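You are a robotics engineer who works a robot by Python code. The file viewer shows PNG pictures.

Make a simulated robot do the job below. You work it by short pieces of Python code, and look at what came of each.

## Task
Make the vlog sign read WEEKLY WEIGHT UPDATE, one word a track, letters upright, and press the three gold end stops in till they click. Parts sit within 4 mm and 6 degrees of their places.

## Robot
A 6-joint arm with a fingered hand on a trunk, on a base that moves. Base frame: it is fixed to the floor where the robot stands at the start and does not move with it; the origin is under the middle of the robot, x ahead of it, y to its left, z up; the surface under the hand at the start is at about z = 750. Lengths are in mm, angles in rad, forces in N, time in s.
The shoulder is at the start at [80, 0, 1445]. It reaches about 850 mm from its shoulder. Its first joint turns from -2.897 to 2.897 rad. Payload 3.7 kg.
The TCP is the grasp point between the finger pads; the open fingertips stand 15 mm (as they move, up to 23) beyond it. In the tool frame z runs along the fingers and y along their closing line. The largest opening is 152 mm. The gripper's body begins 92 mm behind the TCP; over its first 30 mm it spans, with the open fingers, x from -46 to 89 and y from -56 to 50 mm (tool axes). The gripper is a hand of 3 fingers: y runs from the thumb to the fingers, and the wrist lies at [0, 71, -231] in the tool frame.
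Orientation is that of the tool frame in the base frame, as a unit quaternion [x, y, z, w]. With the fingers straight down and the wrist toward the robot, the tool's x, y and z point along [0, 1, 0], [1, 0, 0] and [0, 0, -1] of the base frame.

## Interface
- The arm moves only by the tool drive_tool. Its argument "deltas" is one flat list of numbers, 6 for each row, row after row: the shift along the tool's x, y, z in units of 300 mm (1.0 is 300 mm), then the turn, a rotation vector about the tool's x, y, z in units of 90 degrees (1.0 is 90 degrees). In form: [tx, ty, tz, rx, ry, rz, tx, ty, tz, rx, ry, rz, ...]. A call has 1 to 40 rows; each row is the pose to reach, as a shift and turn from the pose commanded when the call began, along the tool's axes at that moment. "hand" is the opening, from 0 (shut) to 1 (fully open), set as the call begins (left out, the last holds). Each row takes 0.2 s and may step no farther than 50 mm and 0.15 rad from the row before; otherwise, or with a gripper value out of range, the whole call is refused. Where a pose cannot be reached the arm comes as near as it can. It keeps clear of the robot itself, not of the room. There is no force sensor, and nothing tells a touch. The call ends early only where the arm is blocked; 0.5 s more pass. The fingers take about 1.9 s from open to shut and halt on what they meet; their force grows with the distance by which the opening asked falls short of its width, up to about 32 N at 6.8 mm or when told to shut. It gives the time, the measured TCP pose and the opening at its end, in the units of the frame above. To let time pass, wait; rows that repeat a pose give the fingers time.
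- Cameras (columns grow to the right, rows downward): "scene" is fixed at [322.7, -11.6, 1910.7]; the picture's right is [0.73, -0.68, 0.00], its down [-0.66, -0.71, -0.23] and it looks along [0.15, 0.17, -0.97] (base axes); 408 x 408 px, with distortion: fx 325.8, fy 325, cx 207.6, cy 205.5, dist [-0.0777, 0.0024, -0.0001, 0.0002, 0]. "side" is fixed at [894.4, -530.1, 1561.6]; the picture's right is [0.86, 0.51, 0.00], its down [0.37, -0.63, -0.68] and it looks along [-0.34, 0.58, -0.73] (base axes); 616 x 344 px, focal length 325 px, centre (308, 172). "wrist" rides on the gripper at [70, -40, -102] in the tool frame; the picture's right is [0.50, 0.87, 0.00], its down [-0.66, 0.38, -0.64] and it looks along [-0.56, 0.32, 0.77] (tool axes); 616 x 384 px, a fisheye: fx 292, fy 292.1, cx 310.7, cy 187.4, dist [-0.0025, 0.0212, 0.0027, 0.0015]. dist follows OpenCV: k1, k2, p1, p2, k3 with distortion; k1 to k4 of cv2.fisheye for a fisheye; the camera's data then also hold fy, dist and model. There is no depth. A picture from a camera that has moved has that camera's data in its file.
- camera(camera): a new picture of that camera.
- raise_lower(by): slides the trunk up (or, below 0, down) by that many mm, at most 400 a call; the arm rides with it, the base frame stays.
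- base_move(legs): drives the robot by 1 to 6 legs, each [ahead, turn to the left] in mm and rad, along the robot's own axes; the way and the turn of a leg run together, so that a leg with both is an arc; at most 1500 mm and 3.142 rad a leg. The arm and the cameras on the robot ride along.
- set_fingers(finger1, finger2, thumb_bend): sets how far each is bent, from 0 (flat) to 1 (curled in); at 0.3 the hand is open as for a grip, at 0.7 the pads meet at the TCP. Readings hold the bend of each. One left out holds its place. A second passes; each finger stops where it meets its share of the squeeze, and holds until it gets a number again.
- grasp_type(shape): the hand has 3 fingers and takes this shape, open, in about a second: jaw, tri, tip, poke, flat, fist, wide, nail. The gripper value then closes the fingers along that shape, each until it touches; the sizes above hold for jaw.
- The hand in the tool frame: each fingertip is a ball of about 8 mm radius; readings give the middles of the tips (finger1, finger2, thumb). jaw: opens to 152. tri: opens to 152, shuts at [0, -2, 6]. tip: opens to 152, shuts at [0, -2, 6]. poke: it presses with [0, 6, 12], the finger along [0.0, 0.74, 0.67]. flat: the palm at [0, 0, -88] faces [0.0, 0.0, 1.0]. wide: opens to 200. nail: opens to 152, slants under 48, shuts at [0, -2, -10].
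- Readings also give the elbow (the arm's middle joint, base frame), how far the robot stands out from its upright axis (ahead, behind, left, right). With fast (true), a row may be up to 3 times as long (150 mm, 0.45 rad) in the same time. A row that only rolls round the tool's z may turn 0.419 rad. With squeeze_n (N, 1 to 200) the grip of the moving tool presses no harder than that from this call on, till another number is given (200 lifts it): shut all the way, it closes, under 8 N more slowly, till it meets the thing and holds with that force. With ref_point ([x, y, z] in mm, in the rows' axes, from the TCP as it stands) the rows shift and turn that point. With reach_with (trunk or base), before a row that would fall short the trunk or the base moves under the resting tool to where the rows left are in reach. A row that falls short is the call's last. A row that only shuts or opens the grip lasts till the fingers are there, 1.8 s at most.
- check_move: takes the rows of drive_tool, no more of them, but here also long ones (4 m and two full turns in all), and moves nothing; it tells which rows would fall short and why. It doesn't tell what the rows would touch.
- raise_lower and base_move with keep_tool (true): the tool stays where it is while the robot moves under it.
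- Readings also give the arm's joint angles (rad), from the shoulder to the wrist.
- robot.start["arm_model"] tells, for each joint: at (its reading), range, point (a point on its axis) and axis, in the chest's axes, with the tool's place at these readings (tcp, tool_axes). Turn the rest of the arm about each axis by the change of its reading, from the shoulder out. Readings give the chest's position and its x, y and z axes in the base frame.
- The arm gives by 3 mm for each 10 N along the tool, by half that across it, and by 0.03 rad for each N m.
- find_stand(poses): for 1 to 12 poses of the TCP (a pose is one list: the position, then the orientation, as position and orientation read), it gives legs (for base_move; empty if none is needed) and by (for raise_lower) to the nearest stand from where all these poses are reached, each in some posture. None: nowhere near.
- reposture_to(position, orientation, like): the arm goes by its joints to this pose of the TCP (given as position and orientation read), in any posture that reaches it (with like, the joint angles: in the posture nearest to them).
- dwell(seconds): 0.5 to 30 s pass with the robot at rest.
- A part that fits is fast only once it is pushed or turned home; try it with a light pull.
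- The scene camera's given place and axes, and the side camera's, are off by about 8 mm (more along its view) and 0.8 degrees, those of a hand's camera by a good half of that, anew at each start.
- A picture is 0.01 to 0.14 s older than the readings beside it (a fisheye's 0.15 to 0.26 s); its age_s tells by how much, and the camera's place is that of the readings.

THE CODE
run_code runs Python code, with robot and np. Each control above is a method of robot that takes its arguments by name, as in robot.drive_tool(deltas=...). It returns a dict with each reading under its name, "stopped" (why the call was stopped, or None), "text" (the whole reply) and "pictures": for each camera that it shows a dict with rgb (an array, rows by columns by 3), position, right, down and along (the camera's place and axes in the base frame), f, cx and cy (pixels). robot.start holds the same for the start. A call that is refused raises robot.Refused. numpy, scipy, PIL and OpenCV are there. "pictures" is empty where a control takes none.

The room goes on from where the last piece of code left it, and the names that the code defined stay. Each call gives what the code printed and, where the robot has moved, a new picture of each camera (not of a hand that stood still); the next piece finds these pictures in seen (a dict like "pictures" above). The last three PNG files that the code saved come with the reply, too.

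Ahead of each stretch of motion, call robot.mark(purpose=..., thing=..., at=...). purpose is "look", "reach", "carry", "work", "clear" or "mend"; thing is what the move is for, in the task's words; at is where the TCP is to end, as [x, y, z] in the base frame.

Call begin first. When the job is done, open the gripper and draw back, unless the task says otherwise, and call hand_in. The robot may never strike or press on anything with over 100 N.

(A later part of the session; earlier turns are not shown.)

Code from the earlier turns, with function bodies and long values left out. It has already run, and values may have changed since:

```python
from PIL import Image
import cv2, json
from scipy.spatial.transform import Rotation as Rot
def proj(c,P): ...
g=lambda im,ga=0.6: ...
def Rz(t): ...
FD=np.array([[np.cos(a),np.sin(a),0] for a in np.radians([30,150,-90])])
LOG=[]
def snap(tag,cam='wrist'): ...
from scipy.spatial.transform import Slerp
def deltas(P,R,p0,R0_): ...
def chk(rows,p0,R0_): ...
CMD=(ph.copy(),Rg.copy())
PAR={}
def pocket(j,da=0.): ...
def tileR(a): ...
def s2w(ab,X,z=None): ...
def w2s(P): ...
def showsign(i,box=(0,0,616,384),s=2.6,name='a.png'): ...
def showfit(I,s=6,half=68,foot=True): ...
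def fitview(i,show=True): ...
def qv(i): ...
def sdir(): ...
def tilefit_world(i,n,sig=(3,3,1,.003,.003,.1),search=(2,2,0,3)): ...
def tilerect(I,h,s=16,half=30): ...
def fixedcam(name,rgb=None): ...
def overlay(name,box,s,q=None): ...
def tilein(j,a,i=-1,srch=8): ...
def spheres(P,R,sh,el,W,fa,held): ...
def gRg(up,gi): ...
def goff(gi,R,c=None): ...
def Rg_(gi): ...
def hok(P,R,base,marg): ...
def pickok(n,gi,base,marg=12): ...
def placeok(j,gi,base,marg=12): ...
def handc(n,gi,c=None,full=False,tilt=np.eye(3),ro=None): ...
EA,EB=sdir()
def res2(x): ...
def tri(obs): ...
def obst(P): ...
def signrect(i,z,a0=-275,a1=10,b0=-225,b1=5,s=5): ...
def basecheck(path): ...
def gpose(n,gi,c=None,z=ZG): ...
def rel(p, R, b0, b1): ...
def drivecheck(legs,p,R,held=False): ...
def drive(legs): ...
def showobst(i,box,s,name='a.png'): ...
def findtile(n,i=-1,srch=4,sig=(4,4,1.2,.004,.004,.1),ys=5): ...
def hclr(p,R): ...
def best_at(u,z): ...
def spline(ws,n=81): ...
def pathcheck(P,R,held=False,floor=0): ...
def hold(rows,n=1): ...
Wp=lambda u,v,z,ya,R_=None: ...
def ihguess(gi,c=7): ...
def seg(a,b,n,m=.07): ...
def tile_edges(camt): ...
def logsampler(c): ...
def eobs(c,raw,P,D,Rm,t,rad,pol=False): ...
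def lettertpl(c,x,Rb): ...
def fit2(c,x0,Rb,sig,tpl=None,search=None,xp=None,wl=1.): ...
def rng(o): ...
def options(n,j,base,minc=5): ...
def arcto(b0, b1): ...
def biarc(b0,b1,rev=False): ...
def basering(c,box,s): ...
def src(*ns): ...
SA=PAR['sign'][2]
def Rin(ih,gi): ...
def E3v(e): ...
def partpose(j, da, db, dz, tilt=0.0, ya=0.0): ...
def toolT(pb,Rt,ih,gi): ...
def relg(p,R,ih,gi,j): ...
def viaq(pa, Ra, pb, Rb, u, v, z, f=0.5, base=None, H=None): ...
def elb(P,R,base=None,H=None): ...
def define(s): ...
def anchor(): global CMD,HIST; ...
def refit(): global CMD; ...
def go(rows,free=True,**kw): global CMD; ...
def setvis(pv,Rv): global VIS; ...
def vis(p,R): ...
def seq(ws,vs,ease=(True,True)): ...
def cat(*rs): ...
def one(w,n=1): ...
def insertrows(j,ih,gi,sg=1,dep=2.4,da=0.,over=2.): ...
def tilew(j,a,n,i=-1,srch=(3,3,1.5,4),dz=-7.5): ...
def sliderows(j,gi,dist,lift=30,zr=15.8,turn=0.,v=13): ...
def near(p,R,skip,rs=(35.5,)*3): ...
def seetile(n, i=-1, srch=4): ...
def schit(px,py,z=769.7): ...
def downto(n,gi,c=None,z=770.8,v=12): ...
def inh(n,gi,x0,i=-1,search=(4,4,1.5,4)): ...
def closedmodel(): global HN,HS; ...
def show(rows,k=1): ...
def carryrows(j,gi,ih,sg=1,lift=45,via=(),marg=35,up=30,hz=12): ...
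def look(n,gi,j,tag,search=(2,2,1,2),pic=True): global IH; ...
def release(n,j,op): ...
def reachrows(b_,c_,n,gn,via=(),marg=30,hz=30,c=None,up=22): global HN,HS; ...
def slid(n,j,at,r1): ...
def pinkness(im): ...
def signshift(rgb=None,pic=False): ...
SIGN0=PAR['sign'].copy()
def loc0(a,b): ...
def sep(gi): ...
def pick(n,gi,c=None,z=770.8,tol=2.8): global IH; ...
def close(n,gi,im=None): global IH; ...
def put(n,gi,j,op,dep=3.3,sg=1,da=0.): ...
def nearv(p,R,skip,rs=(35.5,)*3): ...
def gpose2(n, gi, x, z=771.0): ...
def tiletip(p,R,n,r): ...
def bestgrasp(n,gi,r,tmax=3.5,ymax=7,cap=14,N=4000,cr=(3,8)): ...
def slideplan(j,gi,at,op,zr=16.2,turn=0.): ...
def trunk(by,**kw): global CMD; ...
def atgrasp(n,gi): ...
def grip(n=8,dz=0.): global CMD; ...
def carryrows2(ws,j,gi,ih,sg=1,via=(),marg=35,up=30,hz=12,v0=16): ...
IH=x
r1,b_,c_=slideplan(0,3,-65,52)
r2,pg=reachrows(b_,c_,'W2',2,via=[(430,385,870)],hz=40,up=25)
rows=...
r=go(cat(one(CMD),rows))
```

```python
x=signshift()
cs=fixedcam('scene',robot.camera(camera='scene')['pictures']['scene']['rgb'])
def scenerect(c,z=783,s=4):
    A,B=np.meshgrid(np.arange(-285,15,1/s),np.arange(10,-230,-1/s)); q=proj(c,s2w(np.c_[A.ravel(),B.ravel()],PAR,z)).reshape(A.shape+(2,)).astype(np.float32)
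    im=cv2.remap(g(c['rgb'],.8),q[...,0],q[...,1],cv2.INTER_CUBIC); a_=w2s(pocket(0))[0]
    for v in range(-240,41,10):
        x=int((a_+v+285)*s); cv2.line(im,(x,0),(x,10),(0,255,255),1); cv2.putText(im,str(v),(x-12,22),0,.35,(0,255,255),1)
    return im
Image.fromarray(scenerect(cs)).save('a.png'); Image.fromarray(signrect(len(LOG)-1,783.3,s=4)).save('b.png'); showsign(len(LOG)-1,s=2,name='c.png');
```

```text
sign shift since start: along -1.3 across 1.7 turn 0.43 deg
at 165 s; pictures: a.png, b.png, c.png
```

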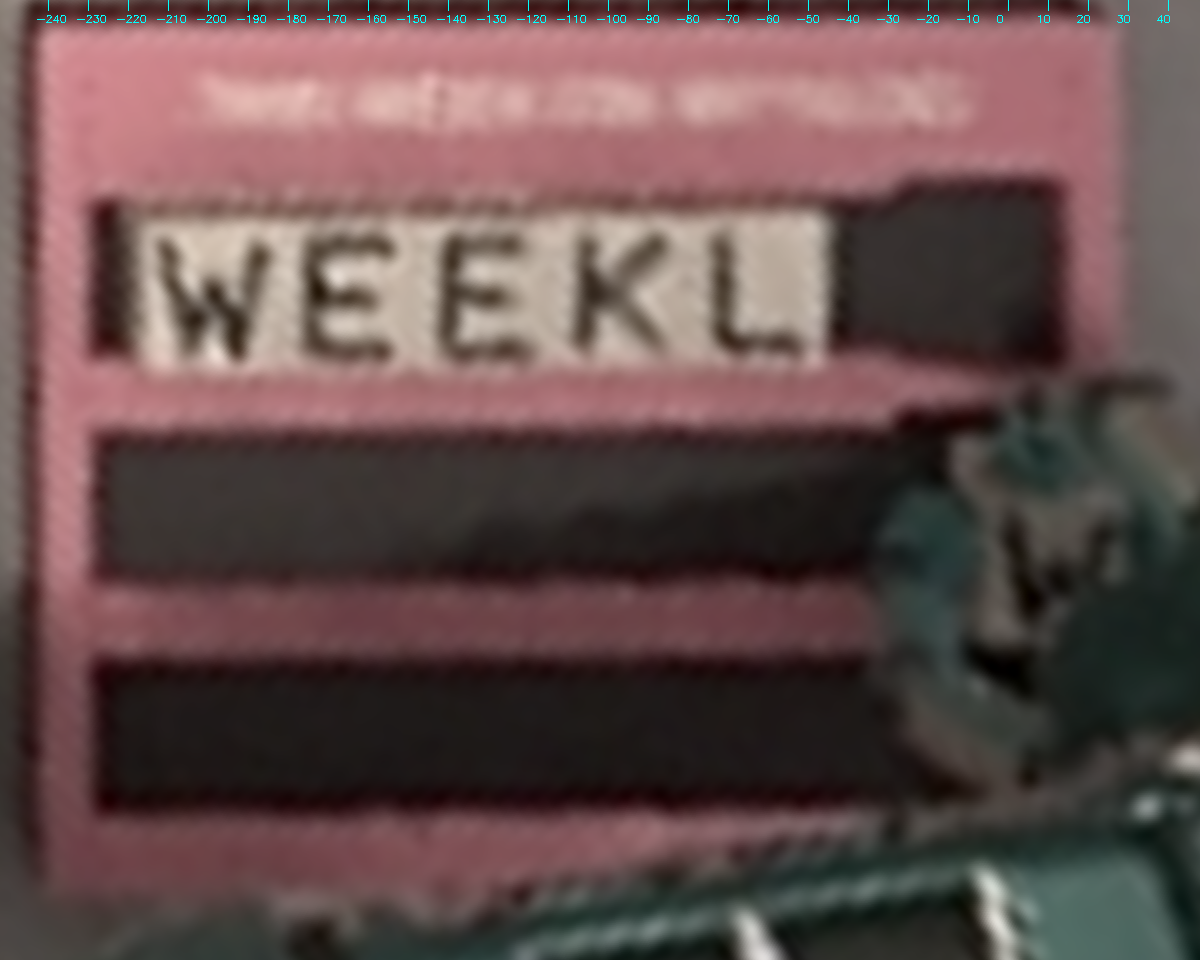

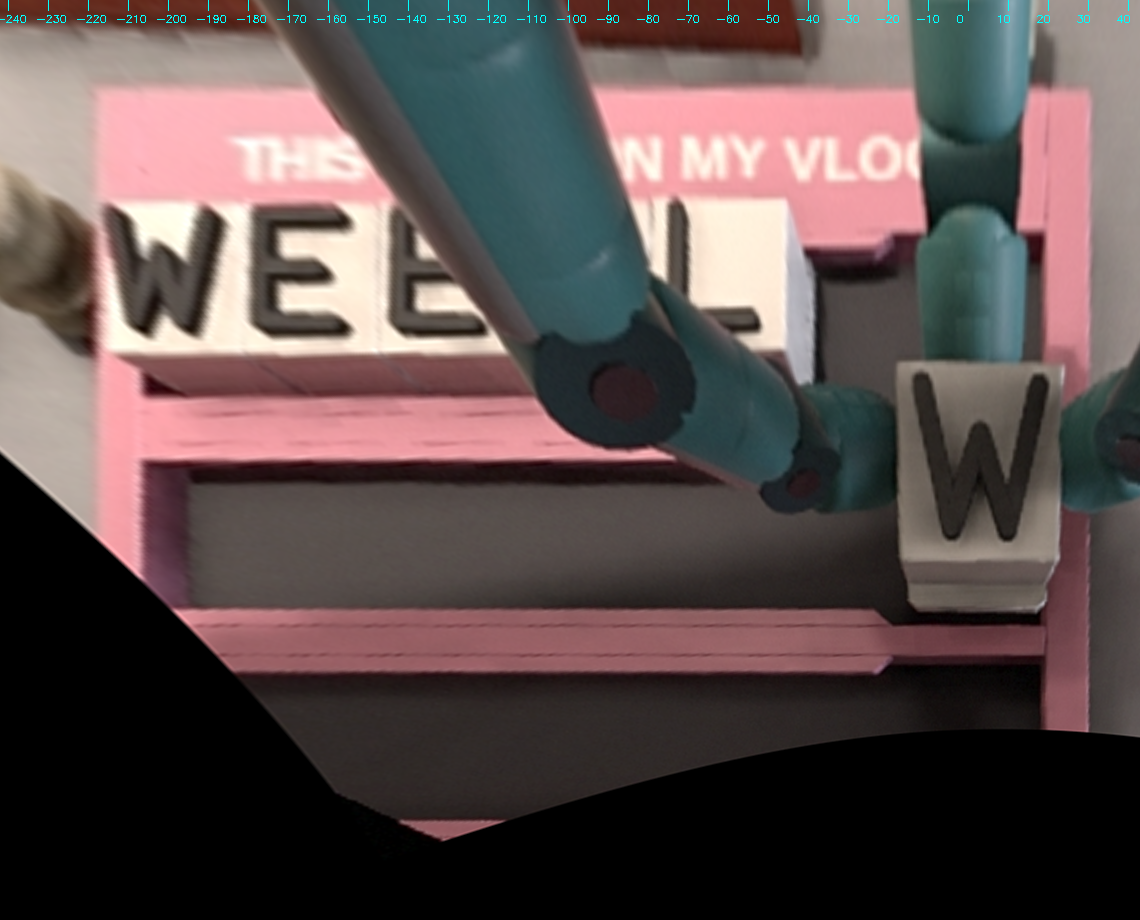

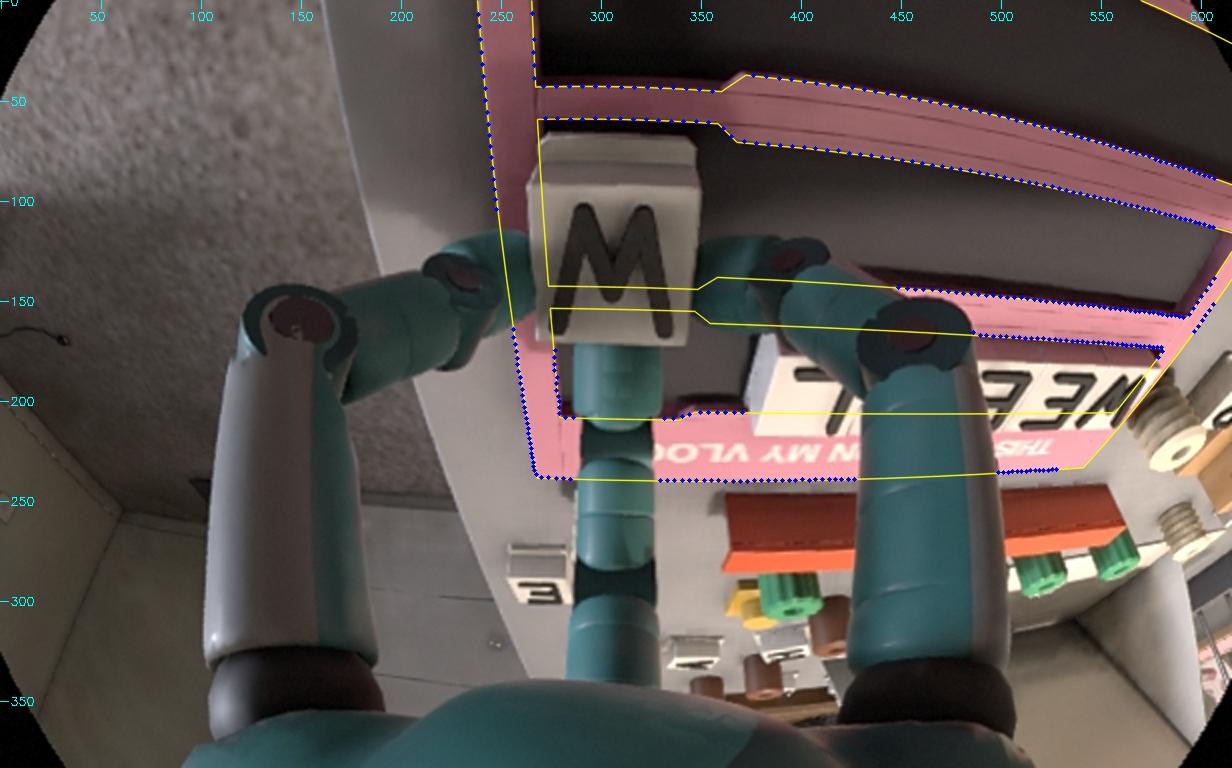

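```python
def setsign(x):
    global EA,EB,SA
    cen=loc0(np.array([-135.5]),np.array([-110.5]))[0]; D=Rz(x[2]/150); o=D@(np.r_[SIGN0[:2],772]-cen)+cen+[x[0],x[1],0]
    PAR['sign']=np.r_[o[:2],SIGN0[2]+x[2]/150]; SA=PAR['sign'][2]; EA=np.array([np.sin(SA),-np.cos(SA),0]); EB=np.array([np.cos(SA),np.sin(SA),0])
setsign(x); i=len(LOG)-1; PAR.pop('v%d'%i); pv,Rv=fitview(i); setvis(pv,Rv); relg(pv,Rv,IH,2,1)
xt=put('W2',2,1,47)
```

```text
view 54 365 pts rms 0.22 corr [ 0.193  0.167 -0.493  0.002 -0.001 -0.   ] sd [0.092 0.084 0.221]
part vs pocket: along 2.13 across -1.38 above rim 12.97 | rot about along 8.2 across 1.3 yaw -0.2 | TCP above rim 32.5
t 167.3 stop None p [669.4 540.4 785.1] yaw 252.30 tilt 2.16 grip 29.8 H 1399.5 q [ 1.265  0.188  0.     1.3   -0.607 -1.026 -2.152]
  off the aim [-0.7  0.8 -0.4] now off command [-0.7  0.8 -0.4] [0.1  0.   0.04]
[[22.4, 13.3, 4.4], [-4.2, 2.2, 4.8], [-0.4, -27.5, 4.7]]
view 55 357 pts rms 0.22 corr [ 0.176 -0.618  0.491  0.004 -0.007 -0.003] sd [0.069 0.063 0.17 ]
held: [ 17.052 -10.917  17.823] [-1.6 -1.7  0.9] (85, 134) (0.29, 0.26)
part vs pocket: along 0.35 across -1.14 above rim -2.57 | rot about along 0.1 across -0.9 yaw -0.2 | TCP above rim 14.4
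t 169.0 stop None p [669.7 540.7 785.2] yaw 252.30 tilt 2.16 grip 49.6 H 1399.5 q [ 1.267  0.188  0.     1.3   -0.607 -1.026 -2.152]
  off the aim [-0.4  1.1 -0.3] now off command [-0.4  1.1 -0.3] [0.1  0.   0.04]
[[27.2, 16.0, 6.3], [-28.2, 16.2, 6.1], [0.4, -33.5, 6.4]]
view 56 393 pts rms 0.24 corr [ 0.139 -0.724  0.224  0.003 -0.006 -0.003] sd [0.068 0.058 0.159]
W2 in track: along -0.4 across -1.3 z -6.8 rot [-0.   0.1 -0. ] (90, 135) (0.24, 0.28)
at 169 s; pictures: scene, wrist, side, b.png
```

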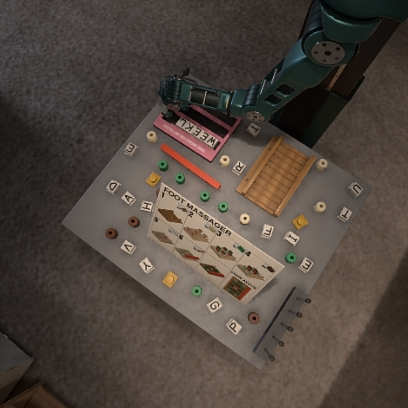

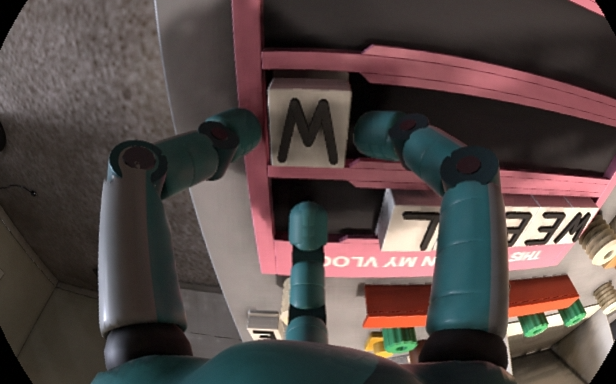

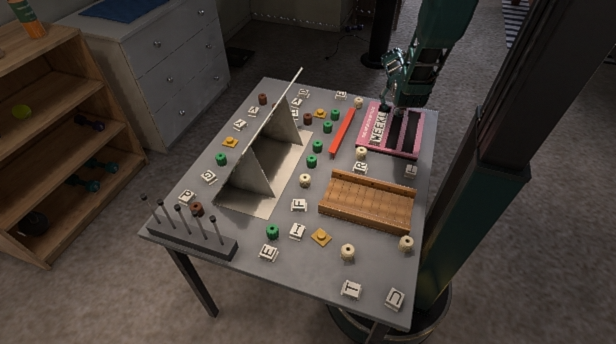

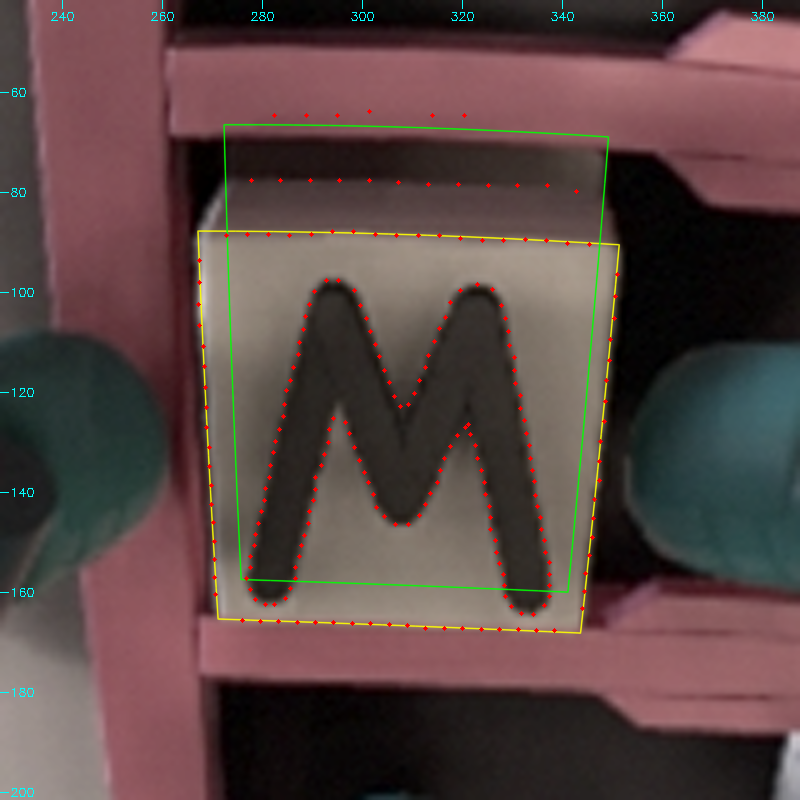

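```python
def truecmd():
    D,pv,pc=VIS; return pv+D.T@(CMD[0]-pc),D.T@CMD[1]
def pushplan(j,gi,at,op,th=22.,zl=6.,v=13,turn=0.,lift=28):
    p0,R0=truecmd(); S=tileR(PAR['sign'][2]); tips=FD*(op/2+8)+[0,0,6]; Q=(p0+tips@R0.T-pocket(j))@S; f=Q[:,0].argmax(); a0,b0,z0=Q[f]
    Rl=Rz(np.radians(turn))@gRg(np.degrees(PAR['sign'][2]),gi); ax=np.cross([0,0,1.],Rl@FD[f]); R1=Rot.from_rotvec(ax*np.radians(th)).as_matrix()@Rl
    sl=Slerp([0,1],Rot.from_matrix([R0,R1])); ae=at+24.5
    def W(a,w):
        R=sl(w).as_matrix(); z=np.interp(a,[-6,10,a0-3,a0],[zl,10,max(z0,10.3),max(z0,10)]); b=np.interp(a,[a0-22,a0],[0,b0])
        return vis(pocket(j)+S@[a,b,z]-R@tips[f],R)
    g0=max(0,a0-27); nr=int(np.ceil(Rot.from_matrix(R0.T@R1).magnitude()/.135)); A=[]
    for k in range(1,nr+1): w=k/nr; A.append((a0-g0*w-18*w*w,w))
    a=A[-1][0]; m=int(np.ceil((a-ae-4)/v))
    if m>0: A+=[(x,1) for x in np.linspace(a,ae+4,m+1)[1:]]
    A+=[(ae,1),(ae,1)]; ws=[W(*x) for x in A]; rows=(np.array([w[0] for w in ws]),np.array([w[1] for w in ws]))
    D,pv,pc=VIS
    for w in ws[:-1]:
        Qs=((pv+D.T@(w[0]-pc))+tips@(D.T@w[1]).T-pocket(j))@S; print('   ',Qs.round(0).astype(int).tolist())
    b_=ws[-1]; return rows,b_,(b_[0]+(VIS[0]@EA)*3+[0,0,lift],b_[1])
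r1,b_,c_=pushplan(1,2,-62,47); chk(r1,*CMD); show(r1)
print(near(*gpose('E3',6,z=771),'E3',(33,)*3))
```

```text
[[-29, 3, 14], [-2, 51, 13], [25, 4, 10]]
    [[-32, 2, 19], [-5, 50, 18], [22, 3, 10]]
    [[-37, 1, 23], [-9, 48, 23], [16, 2, 10]]
    [[-43, -1, 27], [-16, 46, 27], [9, 1, 10]]
    [[-54, -2, 25], [-26, 46, 25], [-2, 0, 7]]
    [[-64, -2, 24], [-37, 46, 24], [-12, 0, 6]]
    [[-75, -2, 24], [-47, 46, 24], [-23, 0, 6]]
    [[-85, -2, 24], [-58, 46, 24], [-33, 0, 6]]
    [[-89, -2, 24], [-62, 46, 24], [-37, 0, 6]]
10 rows; every row is in reach
fingertips at the last pose, as now bent (base frame): [[709.0, 458.0, 796.0], [656.0, 476.0, 796.0], [697.0, 510.0, 778.0]]
[[ 608  790  789  108 -109    4   74 -226]
 [ 609  788  793  106 -125   10   65 -235]
 [ 610  783  796  103 -140   16   58 -242]
 [ 613  777  798   98 -155   22   52 -248]
 [ 613  766  796   97 -144   22   52 -248]
 [ 614  756  795   96 -133   22   52 -248]
 [ 614  745  795   95 -122   22   52 -248]
 [ 614  735  795   94 -111   22   52 -248]
 [ 614  731  795   94 -107   22   52 -248]
 [ 614  731  795   94 -107   22   52 -248]]
roll:9(f0_-16)
at 169 s; pictures: scene, wrist, side
```

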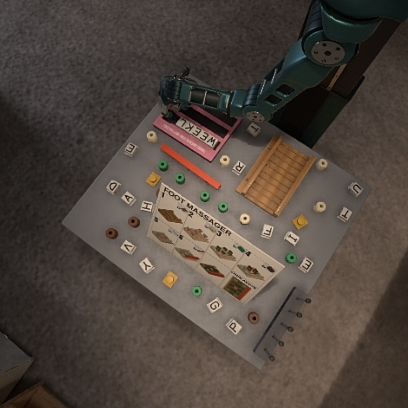

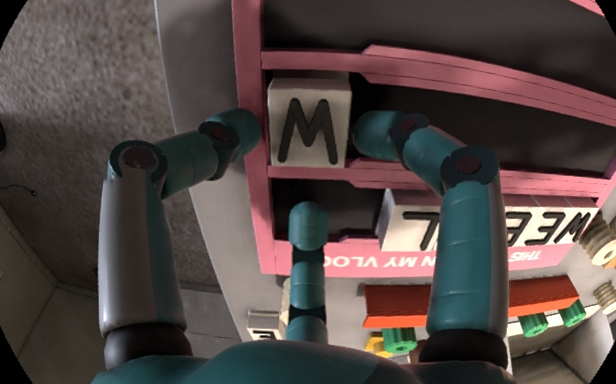

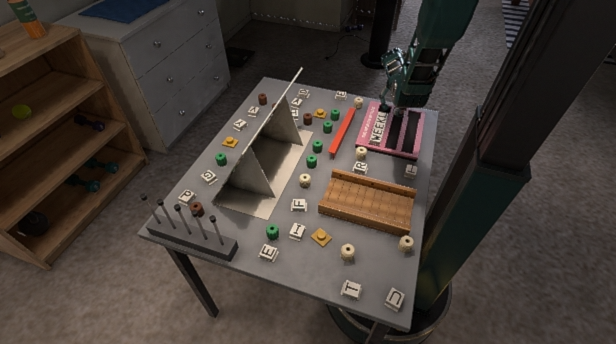

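```python
r2,pg=reachrows(b_,c_,'E3',6,via=[(430,385,870)],hz=42,up=25); t=robot.check_move(deltas=deltas(*cat(r1,r2),*CMD))['text']; print(t[:60]); show(r2,3)
ok=slid('W2',1,-60,r1); print(ok); signshift()
```

```text
transit: clearance [13. 32. 38. 38. 30. 30. 32. 30. 35. 34. 39.] min 13 max tilt 22 z [823. 841. 842. 838. 835. 838.] q6 -2.50>-2.07 lim 0.48
at grasp: roll:9(f0_-16)
every row is in reach
fingertips at the last pose, as now be
[[ 614  733  809   94 -107   22   51 -249]
 [ 567  669  840   92  -31   15   48 -252]
 [ 502  557  842   44   28    9   55 -238]
 [ 452  436  841   14    3    6   51 -217]
 [ 417  309  836   56  -13    4   53 -203]
 [ 395  178  835  113   34    2   57 -202]
 [ 381   65  838  150  104    0   71 -207]
 [ 381   62  813  152  108    0   79 -201]]
t 171.2 stop None p [687.6 483.3 797. ] yaw 251.53 tilt 22.38 grip 47.8 H 1399.5 q [ 1.445  0.215  0.     1.347 -0.183 -1.312 -2.484]
  off the aim [-0.4  1.   2.2] now off command [-0.4  1.   2.2] [ 0.05  0.05 -0.14]
[[27.2, 16.0, 6.3], [-28.2, 16.2, 6.1], [0.2, -32.3, 5.7]]
view 57 393 pts rms 0.25 corr [ 0.769  1.342 -0.626  0.004 -0.001 -0.002] sd [0.087 0.119 0.11 ]
W2 in track: along -62.5 across 1.2 z -8.5 rot [ 0.9  0.8 -1.1] (83, 105) (0.22, 0.48)
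True
sign shift since start: along -1.1 across 1.6 turn 0.47 deg
at 171 s; pictures: scene, wrist, side, c.png
```

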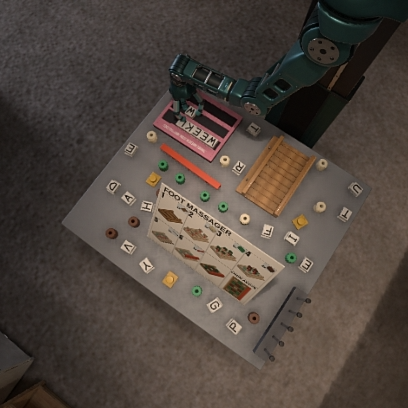

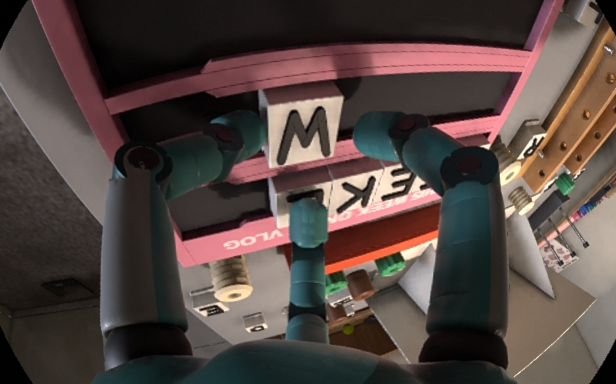

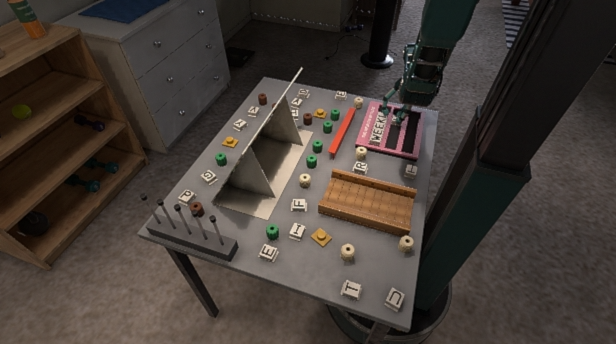

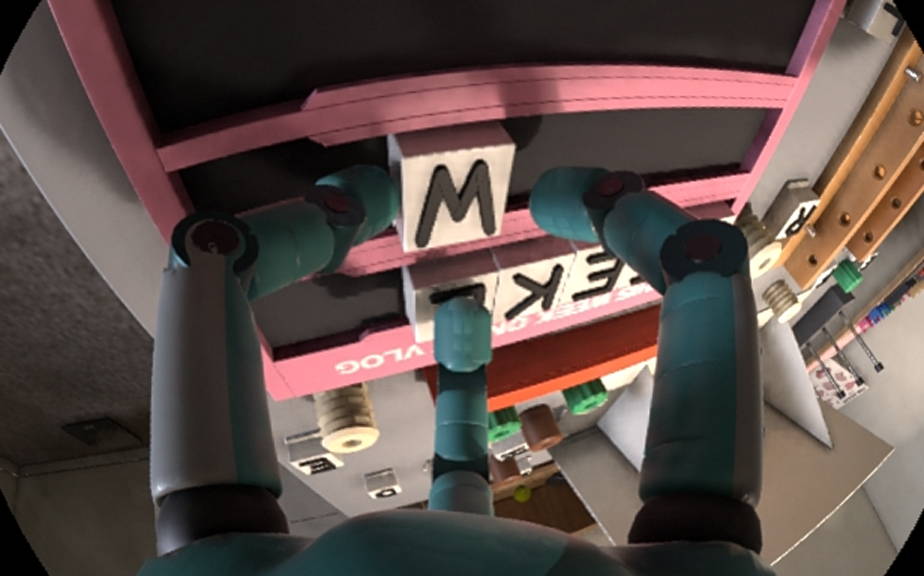

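```python
robot.mark(purpose='reach',thing='letter E',at=[float(x) for x in pg])
r=go(r2,hand=50.5/152); c=snap('E3hov'); x,I=seetile('E3'); Image.fromarray(showfit(I,5,60)).save('b.png'); showobst(len(LOG)-1,(0,0,616,384),2)
print(near(*gpose('E3',6,z=770.8),'E3',(33,)*3),r['fingertips'])
```

```text
t 175.9 stop None p [ 585.4 -218.6  814.6] yaw 8.51 tilt 0.16 grip 50.6 H 1399.5 q [-0.988  0.286  0.     1.276 -0.625 -1.222 -2.005]
  off the aim [ 0.  -0.5  1.6] now off command [ 0.  -0.4  1.4] [ 0.17  0.   -0.18]
E3 at [ 591.727 -219.517  750.543] up 188.0 moved [ 0.427 -2.317] [19 22 20 22] rms 0.24
   all edges [ 591.561 -219.266  750.821] up 188.2 (107, 0) (0.15, 0)
roll:11(f0_-16) [[28.4, 17.0, 6.3], [-29.1, 16.5, 4.9], [-0.1, -34.4, 4.7]]
at 176 s; pictures: scene, wrist, side, b.png, a.png
```

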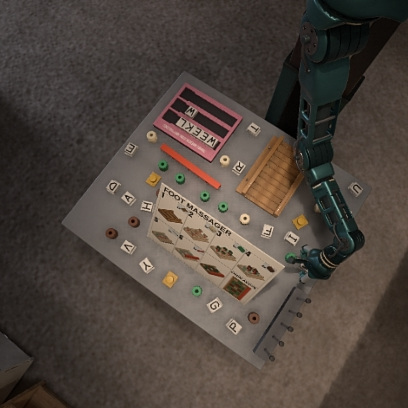

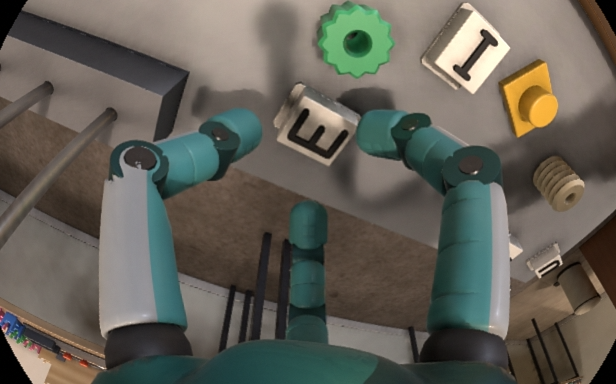

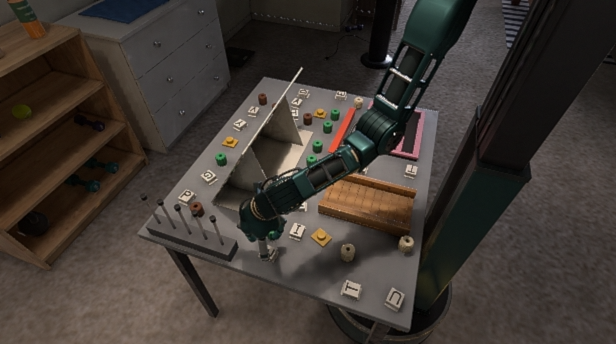

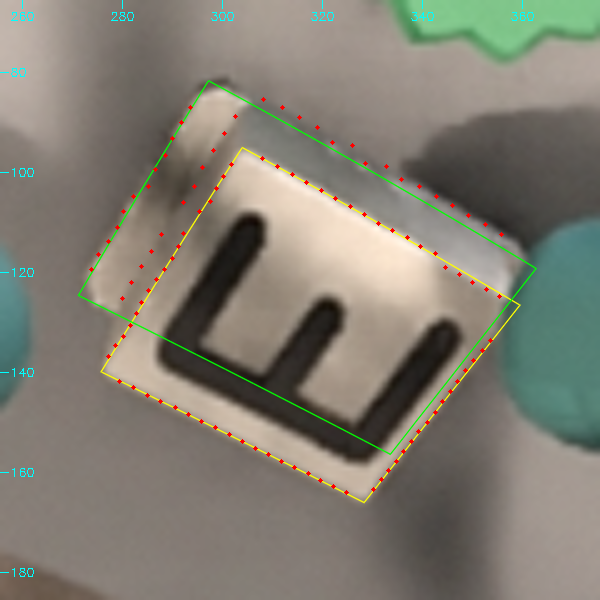

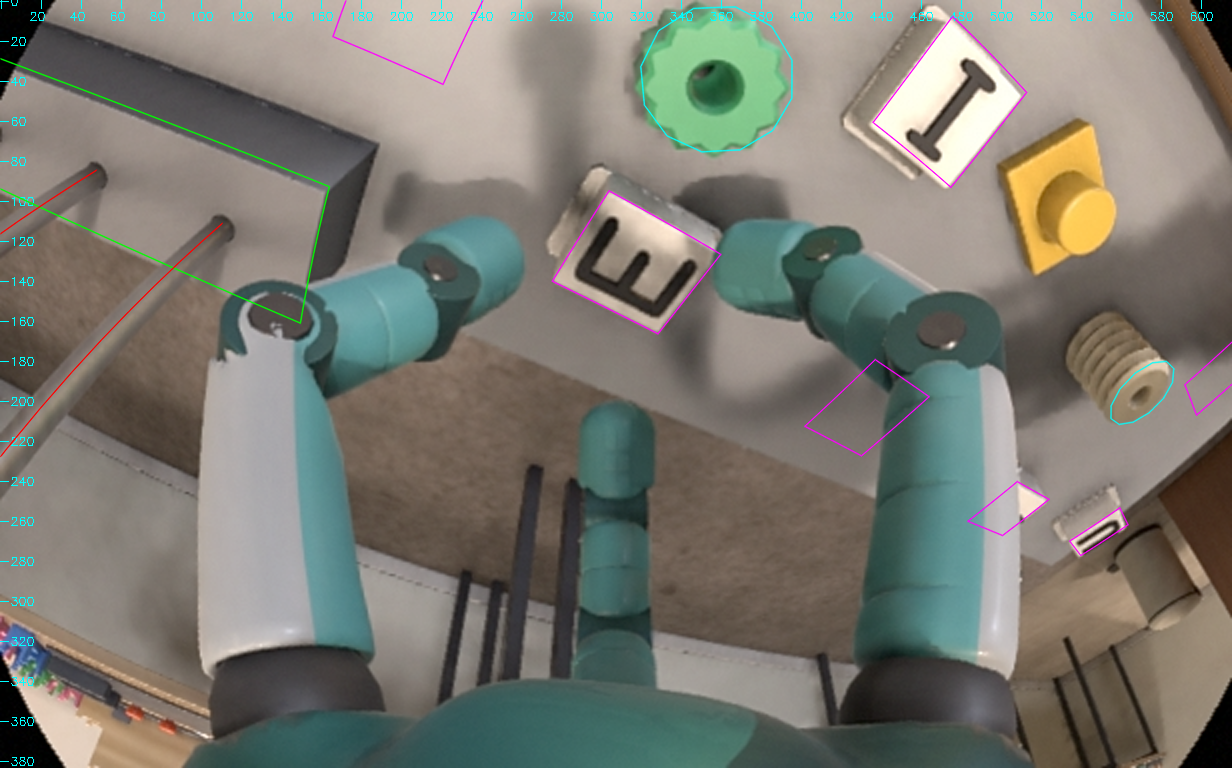

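```python
if pick('E3',6):
    rows=carryrows(1,6,IH,lift=52,via=[(430,385,860)]); chk(rows,*CMD); show(rows,2)
```

```text
t 177.1 stop None p [ 584.1 -219.   771.7] yaw 8.51 tilt 0.11 grip 50.6 H 1399.5 q [-0.988  0.326  0.     1.047 -0.675 -1.072 -1.881]
  off the aim [-1.2  0.2  1.7] now off command [-1.1  0.2  1.5] [ 0.21 -0.1   0.15]
in hand frame [ 0.23   6.437 19.666] [-0.4  0.6 -0.2] expected [-1.308  6.403 20.199] ideal [-0.   7.  19.5] (89, 0) (0.18, 0) 137
t 178.8 stop None p [ 584.2 -218.8  771.6] yaw 8.51 tilt 0.11 grip 20.2 H 1399.5 q [-0.988  0.325  0.     1.049 -0.675 -1.072 -1.881]
  off the aim [-1.   0.4  1.4] now off command [-1.   0.4  1.4] [ 0.21 -0.1   0.15]
tips [[24.7, 14.9, 6.9], [-23.6, 14.0, 6.9], [0.3, -10.4, 6.4]] [0.59, 0.6, 0.69]
  waiting [[24.0, 13.7, 5.3], [-22.2, 13.7, 5.7], [0.1, -4.3, 3.9]] sep 46.2
held: [ 1.589 19.941 18.676] [0.9 0.6 0.1] (59, 136) (0.25, 0.25)
transit: clearance [19. 45. 48. 36. 39. 35. 35. 35. 36. 40. 30.] min 19 max tilt 32 z [822. 857. 852. 857. 847. 835.] q6 -2.02>1.52 lim 0.05
53 rows; would fall short: row 27 (row 27: joint 6 at its end (1 is at the shoulder); short by 11.0 mm and 3.491 rad; another posture of the arm reaches the last pose; with reach_with the robot looks for a place from which the rows are in reach)
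fingertips at the last pose, as now bent (base frame): [[588.0, 408.0, 853.0], [632.0, 400.0, 841.0], [608.0, 387.0, 843.0]]
[[ 381   61  784  156  114    0   89 -192]
 [ 381   61  820  151  108    0   77 -202]
 [ 380   86  834  146   94    2   63 -191]
 [ 382  121  848  138   74    4   46 -176]
 [ 385  157  856  127   54    7   32 -160]
 [ 387  195  858  115   34   10   22 -143]
 [ 390  232  857  101   16   14   15 -126]
 [ 394  268  855   84    3   17   10 -109]
 [ 398  304  854   66   -6   20    6  -92]
 [ 403  339  853   49  -10   23    5  -76]
 [ 409  372  852   33   -7   25    5  -61]
 [ 416  404  853   22    0   28    5  -47]
 [ 423  435  854   15   10   29    5  -33]
 [ 432  464  856   14   21   31    5  -20]
 [ 443  493  857   17   31   31    5   -6]
 [ 455  521  857   25   39   31    5    7]
 [ 467  549  855   37   41   31    5   22]
 [ 480  578  853   51   36   29    5   37]
 [ 494  608  850   66   23   26    5   53]
 [ 510  639  848   79    3   23    5   69]
 [ 528  670  847   87  -25   18    5   87]
 [ 547  701  848   91  -57   13    8  105]
 [ 567  733  846   88  -91    9   14  122]
 [ 586  763  841   81 -122    5   24  138]
 [ 604  787  835   71 -146    6   34  150]
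 [ 607  791  816   69 -153    6   42  146]
 [ 607  791  805   69 -156    6   45  142]]
at 179 s; pictures: scene, wrist, side, b.png
```

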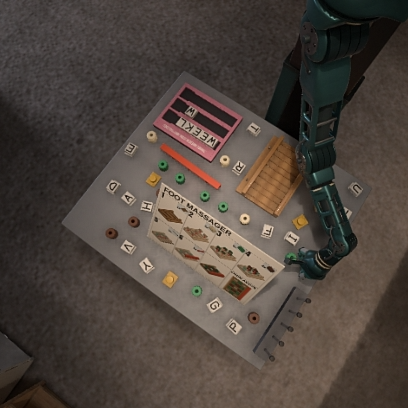

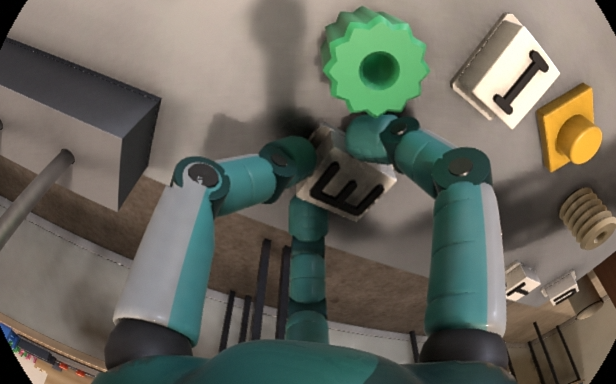

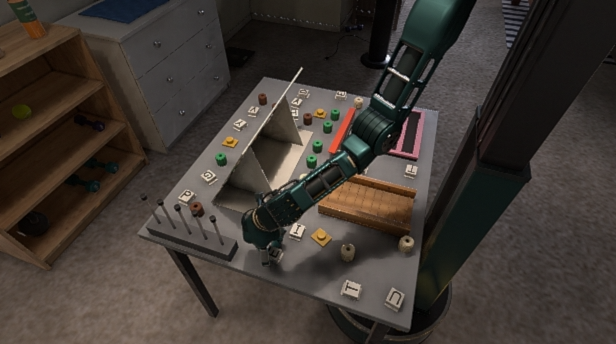

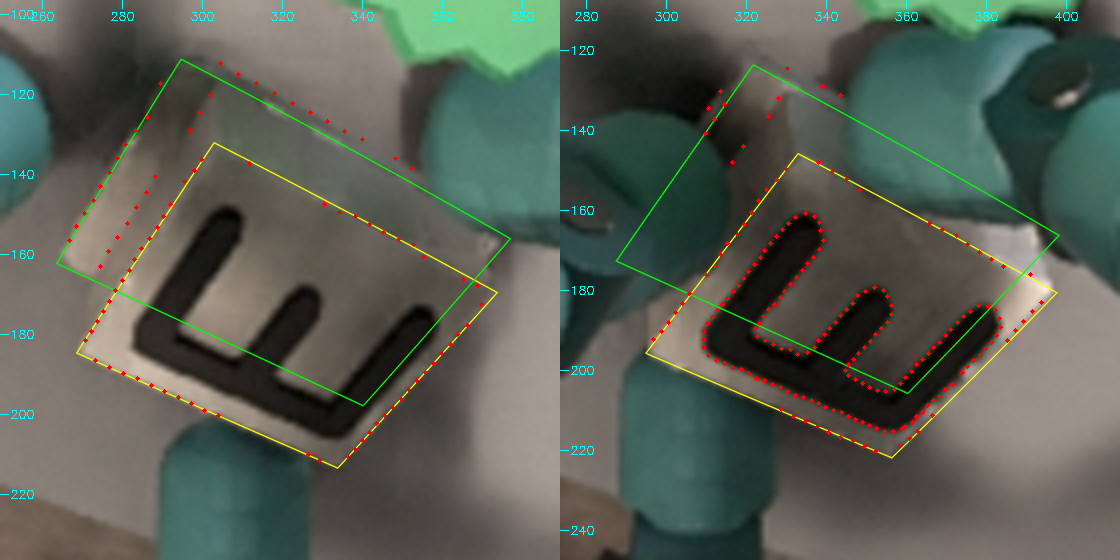

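```python
def deltas(P,R,p0,R0_):
    out=[]; prev=np.zeros(3)
    for p,r in zip(P,R):
        v=Rot.from_matrix(R0_.T@r).as_rotvec(); a=np.linalg.norm(v)
        if a>1e-6: v=min([v*(1+2*np.pi*k/a) for k in(-1,0,1)],key=lambda w:np.linalg.norm(w-prev))
        prev=v; out+=[float(x) for x in np.r_[R0_.T@(p-p0)/300,v/(np.pi/2)]]
    return out
def chk2(rows):
    n=len(rows[0]); ix=np.unique(np.linspace(0,n-1,min(n,40)).round().astype(int)); t=robot.check_move(deltas=deltas(rows[0][ix],rows[1][ix],*CMD))['text']; print(n,'rows:',t.split('\n')[0][:400]); return 'every row' in t
chk2((rows[0][:40],rows[1][:40])); chk2(rows)
d=np.array(deltas(rows[0][:27],rows[1][:27],*CMD)).reshape(-1,6); print(np.linalg.norm(d[-1,3:])*90, (np.linalg.norm(np.diff(d[:,3:],axis=0),axis=1)*np.pi/2).max())
d=np.array(deltas(rows[0][26:],rows[1][26:],rows[0][25],rows[1][25])).reshape(-1,6); print(np.linalg.norm(d[-1,3:])*90, (np.linalg.norm(np.diff(d[:,3:],axis=0),axis=1)*np.pi/2).max())
```

```text
40 rows: every row is in reach
53 rows: every row is in reach
184.20297341657624 0.13842122509511087
180.94248308185647 0.13841743192572653
at 179 s; pictures: scene, wrist, side
```

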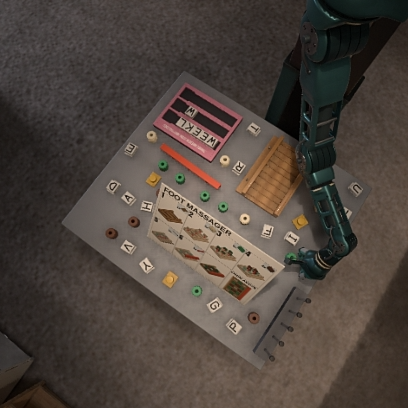

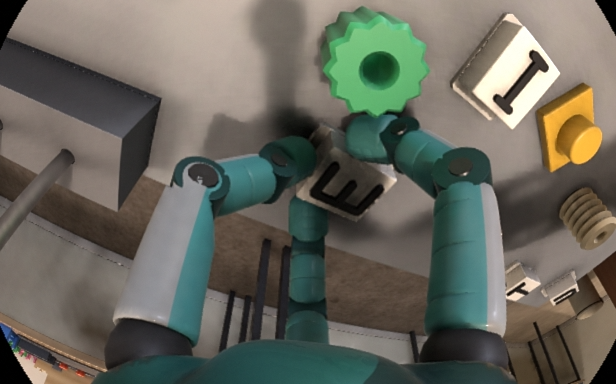

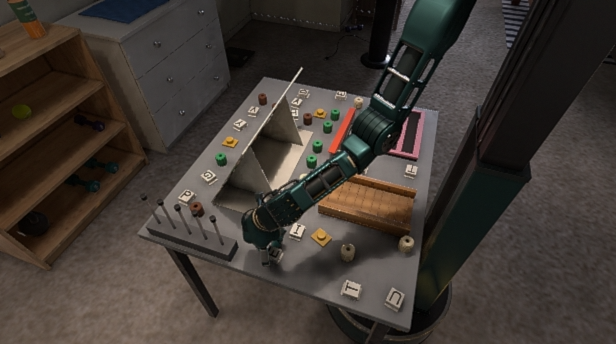

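```python
robot.mark(purpose='carry',thing='letter E',at=[float(x) for x in pocket(1)+[0,0,15]])
r=go(rows); print(r['fingertips']); look('E3',6,1,'hov',search=(4,4,1.5,4));
```

```text
t 185.1 stop None p [558.2 171.5 855.3] yaw 193.77 tilt 30.06 grip 19.3 H 1399.5 q [ 0.229 -0.302  0.     2.105 -0.136 -1.957 -0.269]
t 191.0 stop None p [670.6 540.7 805.2] yaw 11.60 tilt 6.17 grip 18.8 H 1399.5 q [ 1.642  0.37   0.     1.079  0.801 -1.557  1.424]
  off the aim [0.7 0.5 0.5] now off command [0.6 0.4 0.4] [0.1  0.07 0.07]
[[23.1, 13.1, 4.3], [-21.9, 13.5, 6.6], [0.1, -4.8, 5.0]]
view 61 383 pts rms 0.23 corr [ 0.024 -1.898 -0.175  0.003  0.002  0.001] sd [0.073 0.06  0.101]
held: [ 1.449 20.278 19.107] [1.8 0.9 0.1] (61, 137) (0.32, 0.25)
part vs pocket: along -1.68 across 0.62 above rim 12.22 | rot about along 8.0 across -0.7 yaw 0.0 | TCP above rim 33.4
at 191 s; pictures: scene, wrist, side, b.png
```

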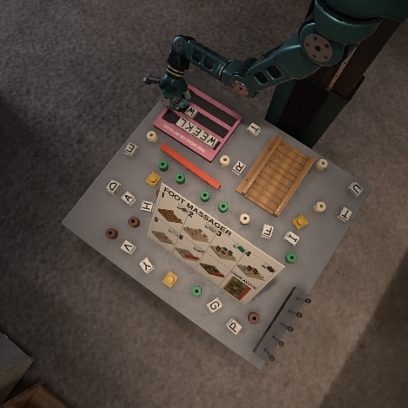

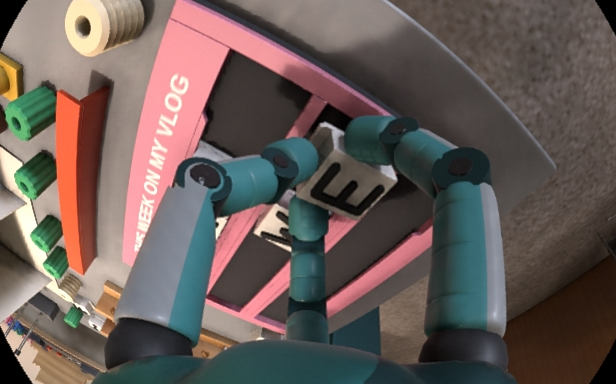

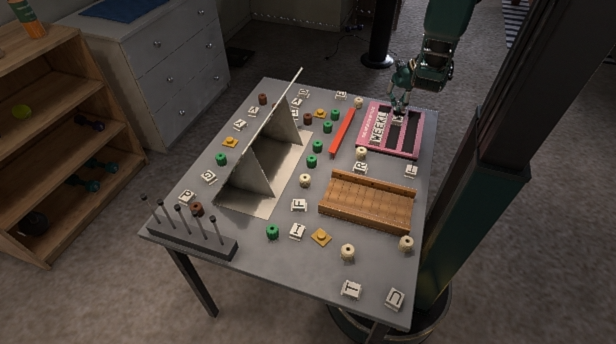

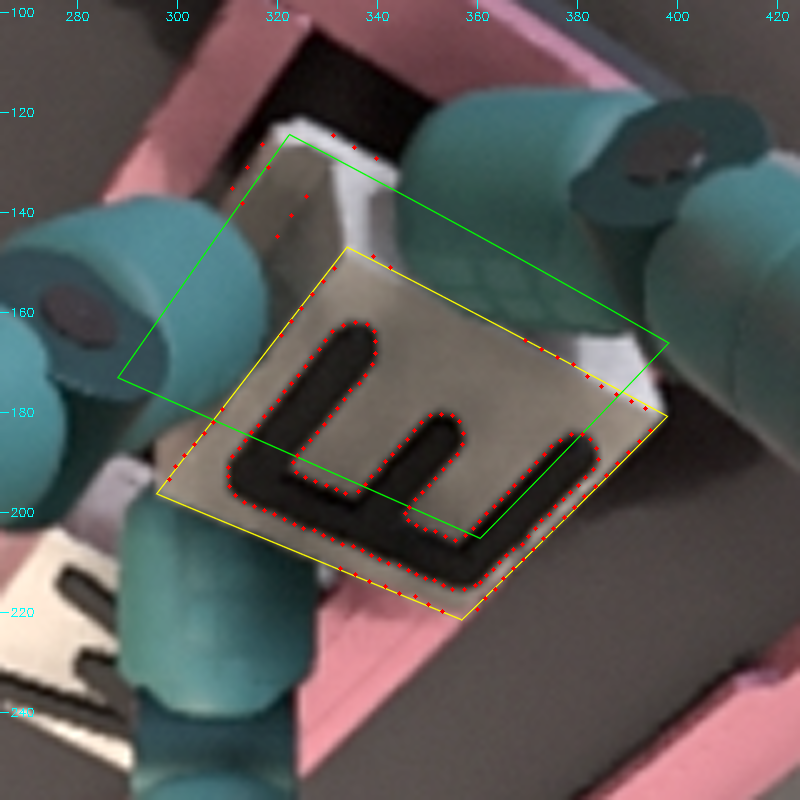

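```python
xt=put('E3',6,1,47,dep=3.6)
if xt is not None:
    r1,b_,c_=pushplan(1,6,-62,47); chk2(r1); show(r1,2)
    for g_ in (0,7,11,3): print(g_,near(*gpose('I',g_,z=771),'I'))
```

```text
t 193.5 stop None p [668.1 544.4 788.3] yaw 11.30 tilt 1.85 grip 18.8 H 1399.5 q [ 1.562  0.389  0.     1.018  0.672 -1.461  1.471]
  off the aim [-0.4  2.6  2. ] now off command [-0.4  2.6  2. ] [ 0.29  0.31 -0.21]
[[23.3, 14.0, 4.8], [-21.9, 13.5, 6.6], [0.1, -4.8, 5.0]]
view 62 360 pts rms 0.23 corr [ 0.784 -0.955 -1.187  0.001  0.001  0.002] sd [0.059 0.083 0.078]
held: [ 1.562 20.148 19.116] [ 2.5  0.9 -0.3] (45, 137) (0.32, 0.31)
part vs pocket: along 2.13 across -0.89 above rim -3.50 | rot about along 0.9 across 0.0 yaw 0.4 | TCP above rim 15.1
t 196.6 stop None p [668.4 544.5 787.7] yaw 11.46 tilt 2.05 grip 50.9 H 1399.9 q [ 1.564  0.391  0.     1.014  0.672 -1.459  1.468]
  off the aim [-0.1  2.7  1.4] now off command [-0.1  2.7  1.4] [ 0.39  0.08 -0.05]
[[31.2, 17.8, 6.3], [-27.8, 16.1, 6.2], [0.1, -31.6, 6.2]]
view 63 361 pts rms 0.26 corr [ 1.3   -0.71  -1.098 -0.     0.002 -0.002] sd [0.057 0.06  0.074]
E3 in track: along -0.5 across -0.2 z -6.8 rot [-0.5 -0.6  1.3] (81, 137) (0.15, 0.18)
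    [[26, 2, 10], [-28, 2, 17], [-1, 49, 16]]
    [[20, 1, 10], [-34, 1, 22], [-6, 48, 22]]
    [[9, 0, 10], [-43, -1, 27], [-15, 46, 27]]
    [[-2, 0, 7], [-53, -2, 25], [-26, 46, 25]]
    [[-12, 0, 6], [-64, -2, 24], [-37, 46, 24]]
    [[-23, 0, 6], [-74, -2, 24], [-47, 46, 24]]
    [[-33, 0, 6], [-85, -2, 24], [-58, 46, 24]]
    [[-38, 0, 6], [-89, -2, 24], [-62, 46, 24]]
9 rows: would fall short: row 3, 4 (row 3: the arm is stretched; short by 3.0 mm and 0.07 rad; another posture of the arm reaches the last pose; with reach_with the robot looks for a place from which the rows are in reach)
[[ 607  791  792   75 -190    8   49  146]
 [ 611  777  799   54 -260   22   20  130]
 [ 611  756  795   55 -231   22   42  137]
 [ 611  735  795   58 -191   22   32  147]
 [ 611  731  795   59 -185   22   31  148]]
0 S3:1(f1_-5)
7 S3:-9(f0_5) F:20(f2_-5)
11 S3:-9(f1_5) F:20(f0_-5)
3 S3:-9(f2_5) F:20(f1_-5)
at 197 s; pictures: scene, wrist, side, b.png
```

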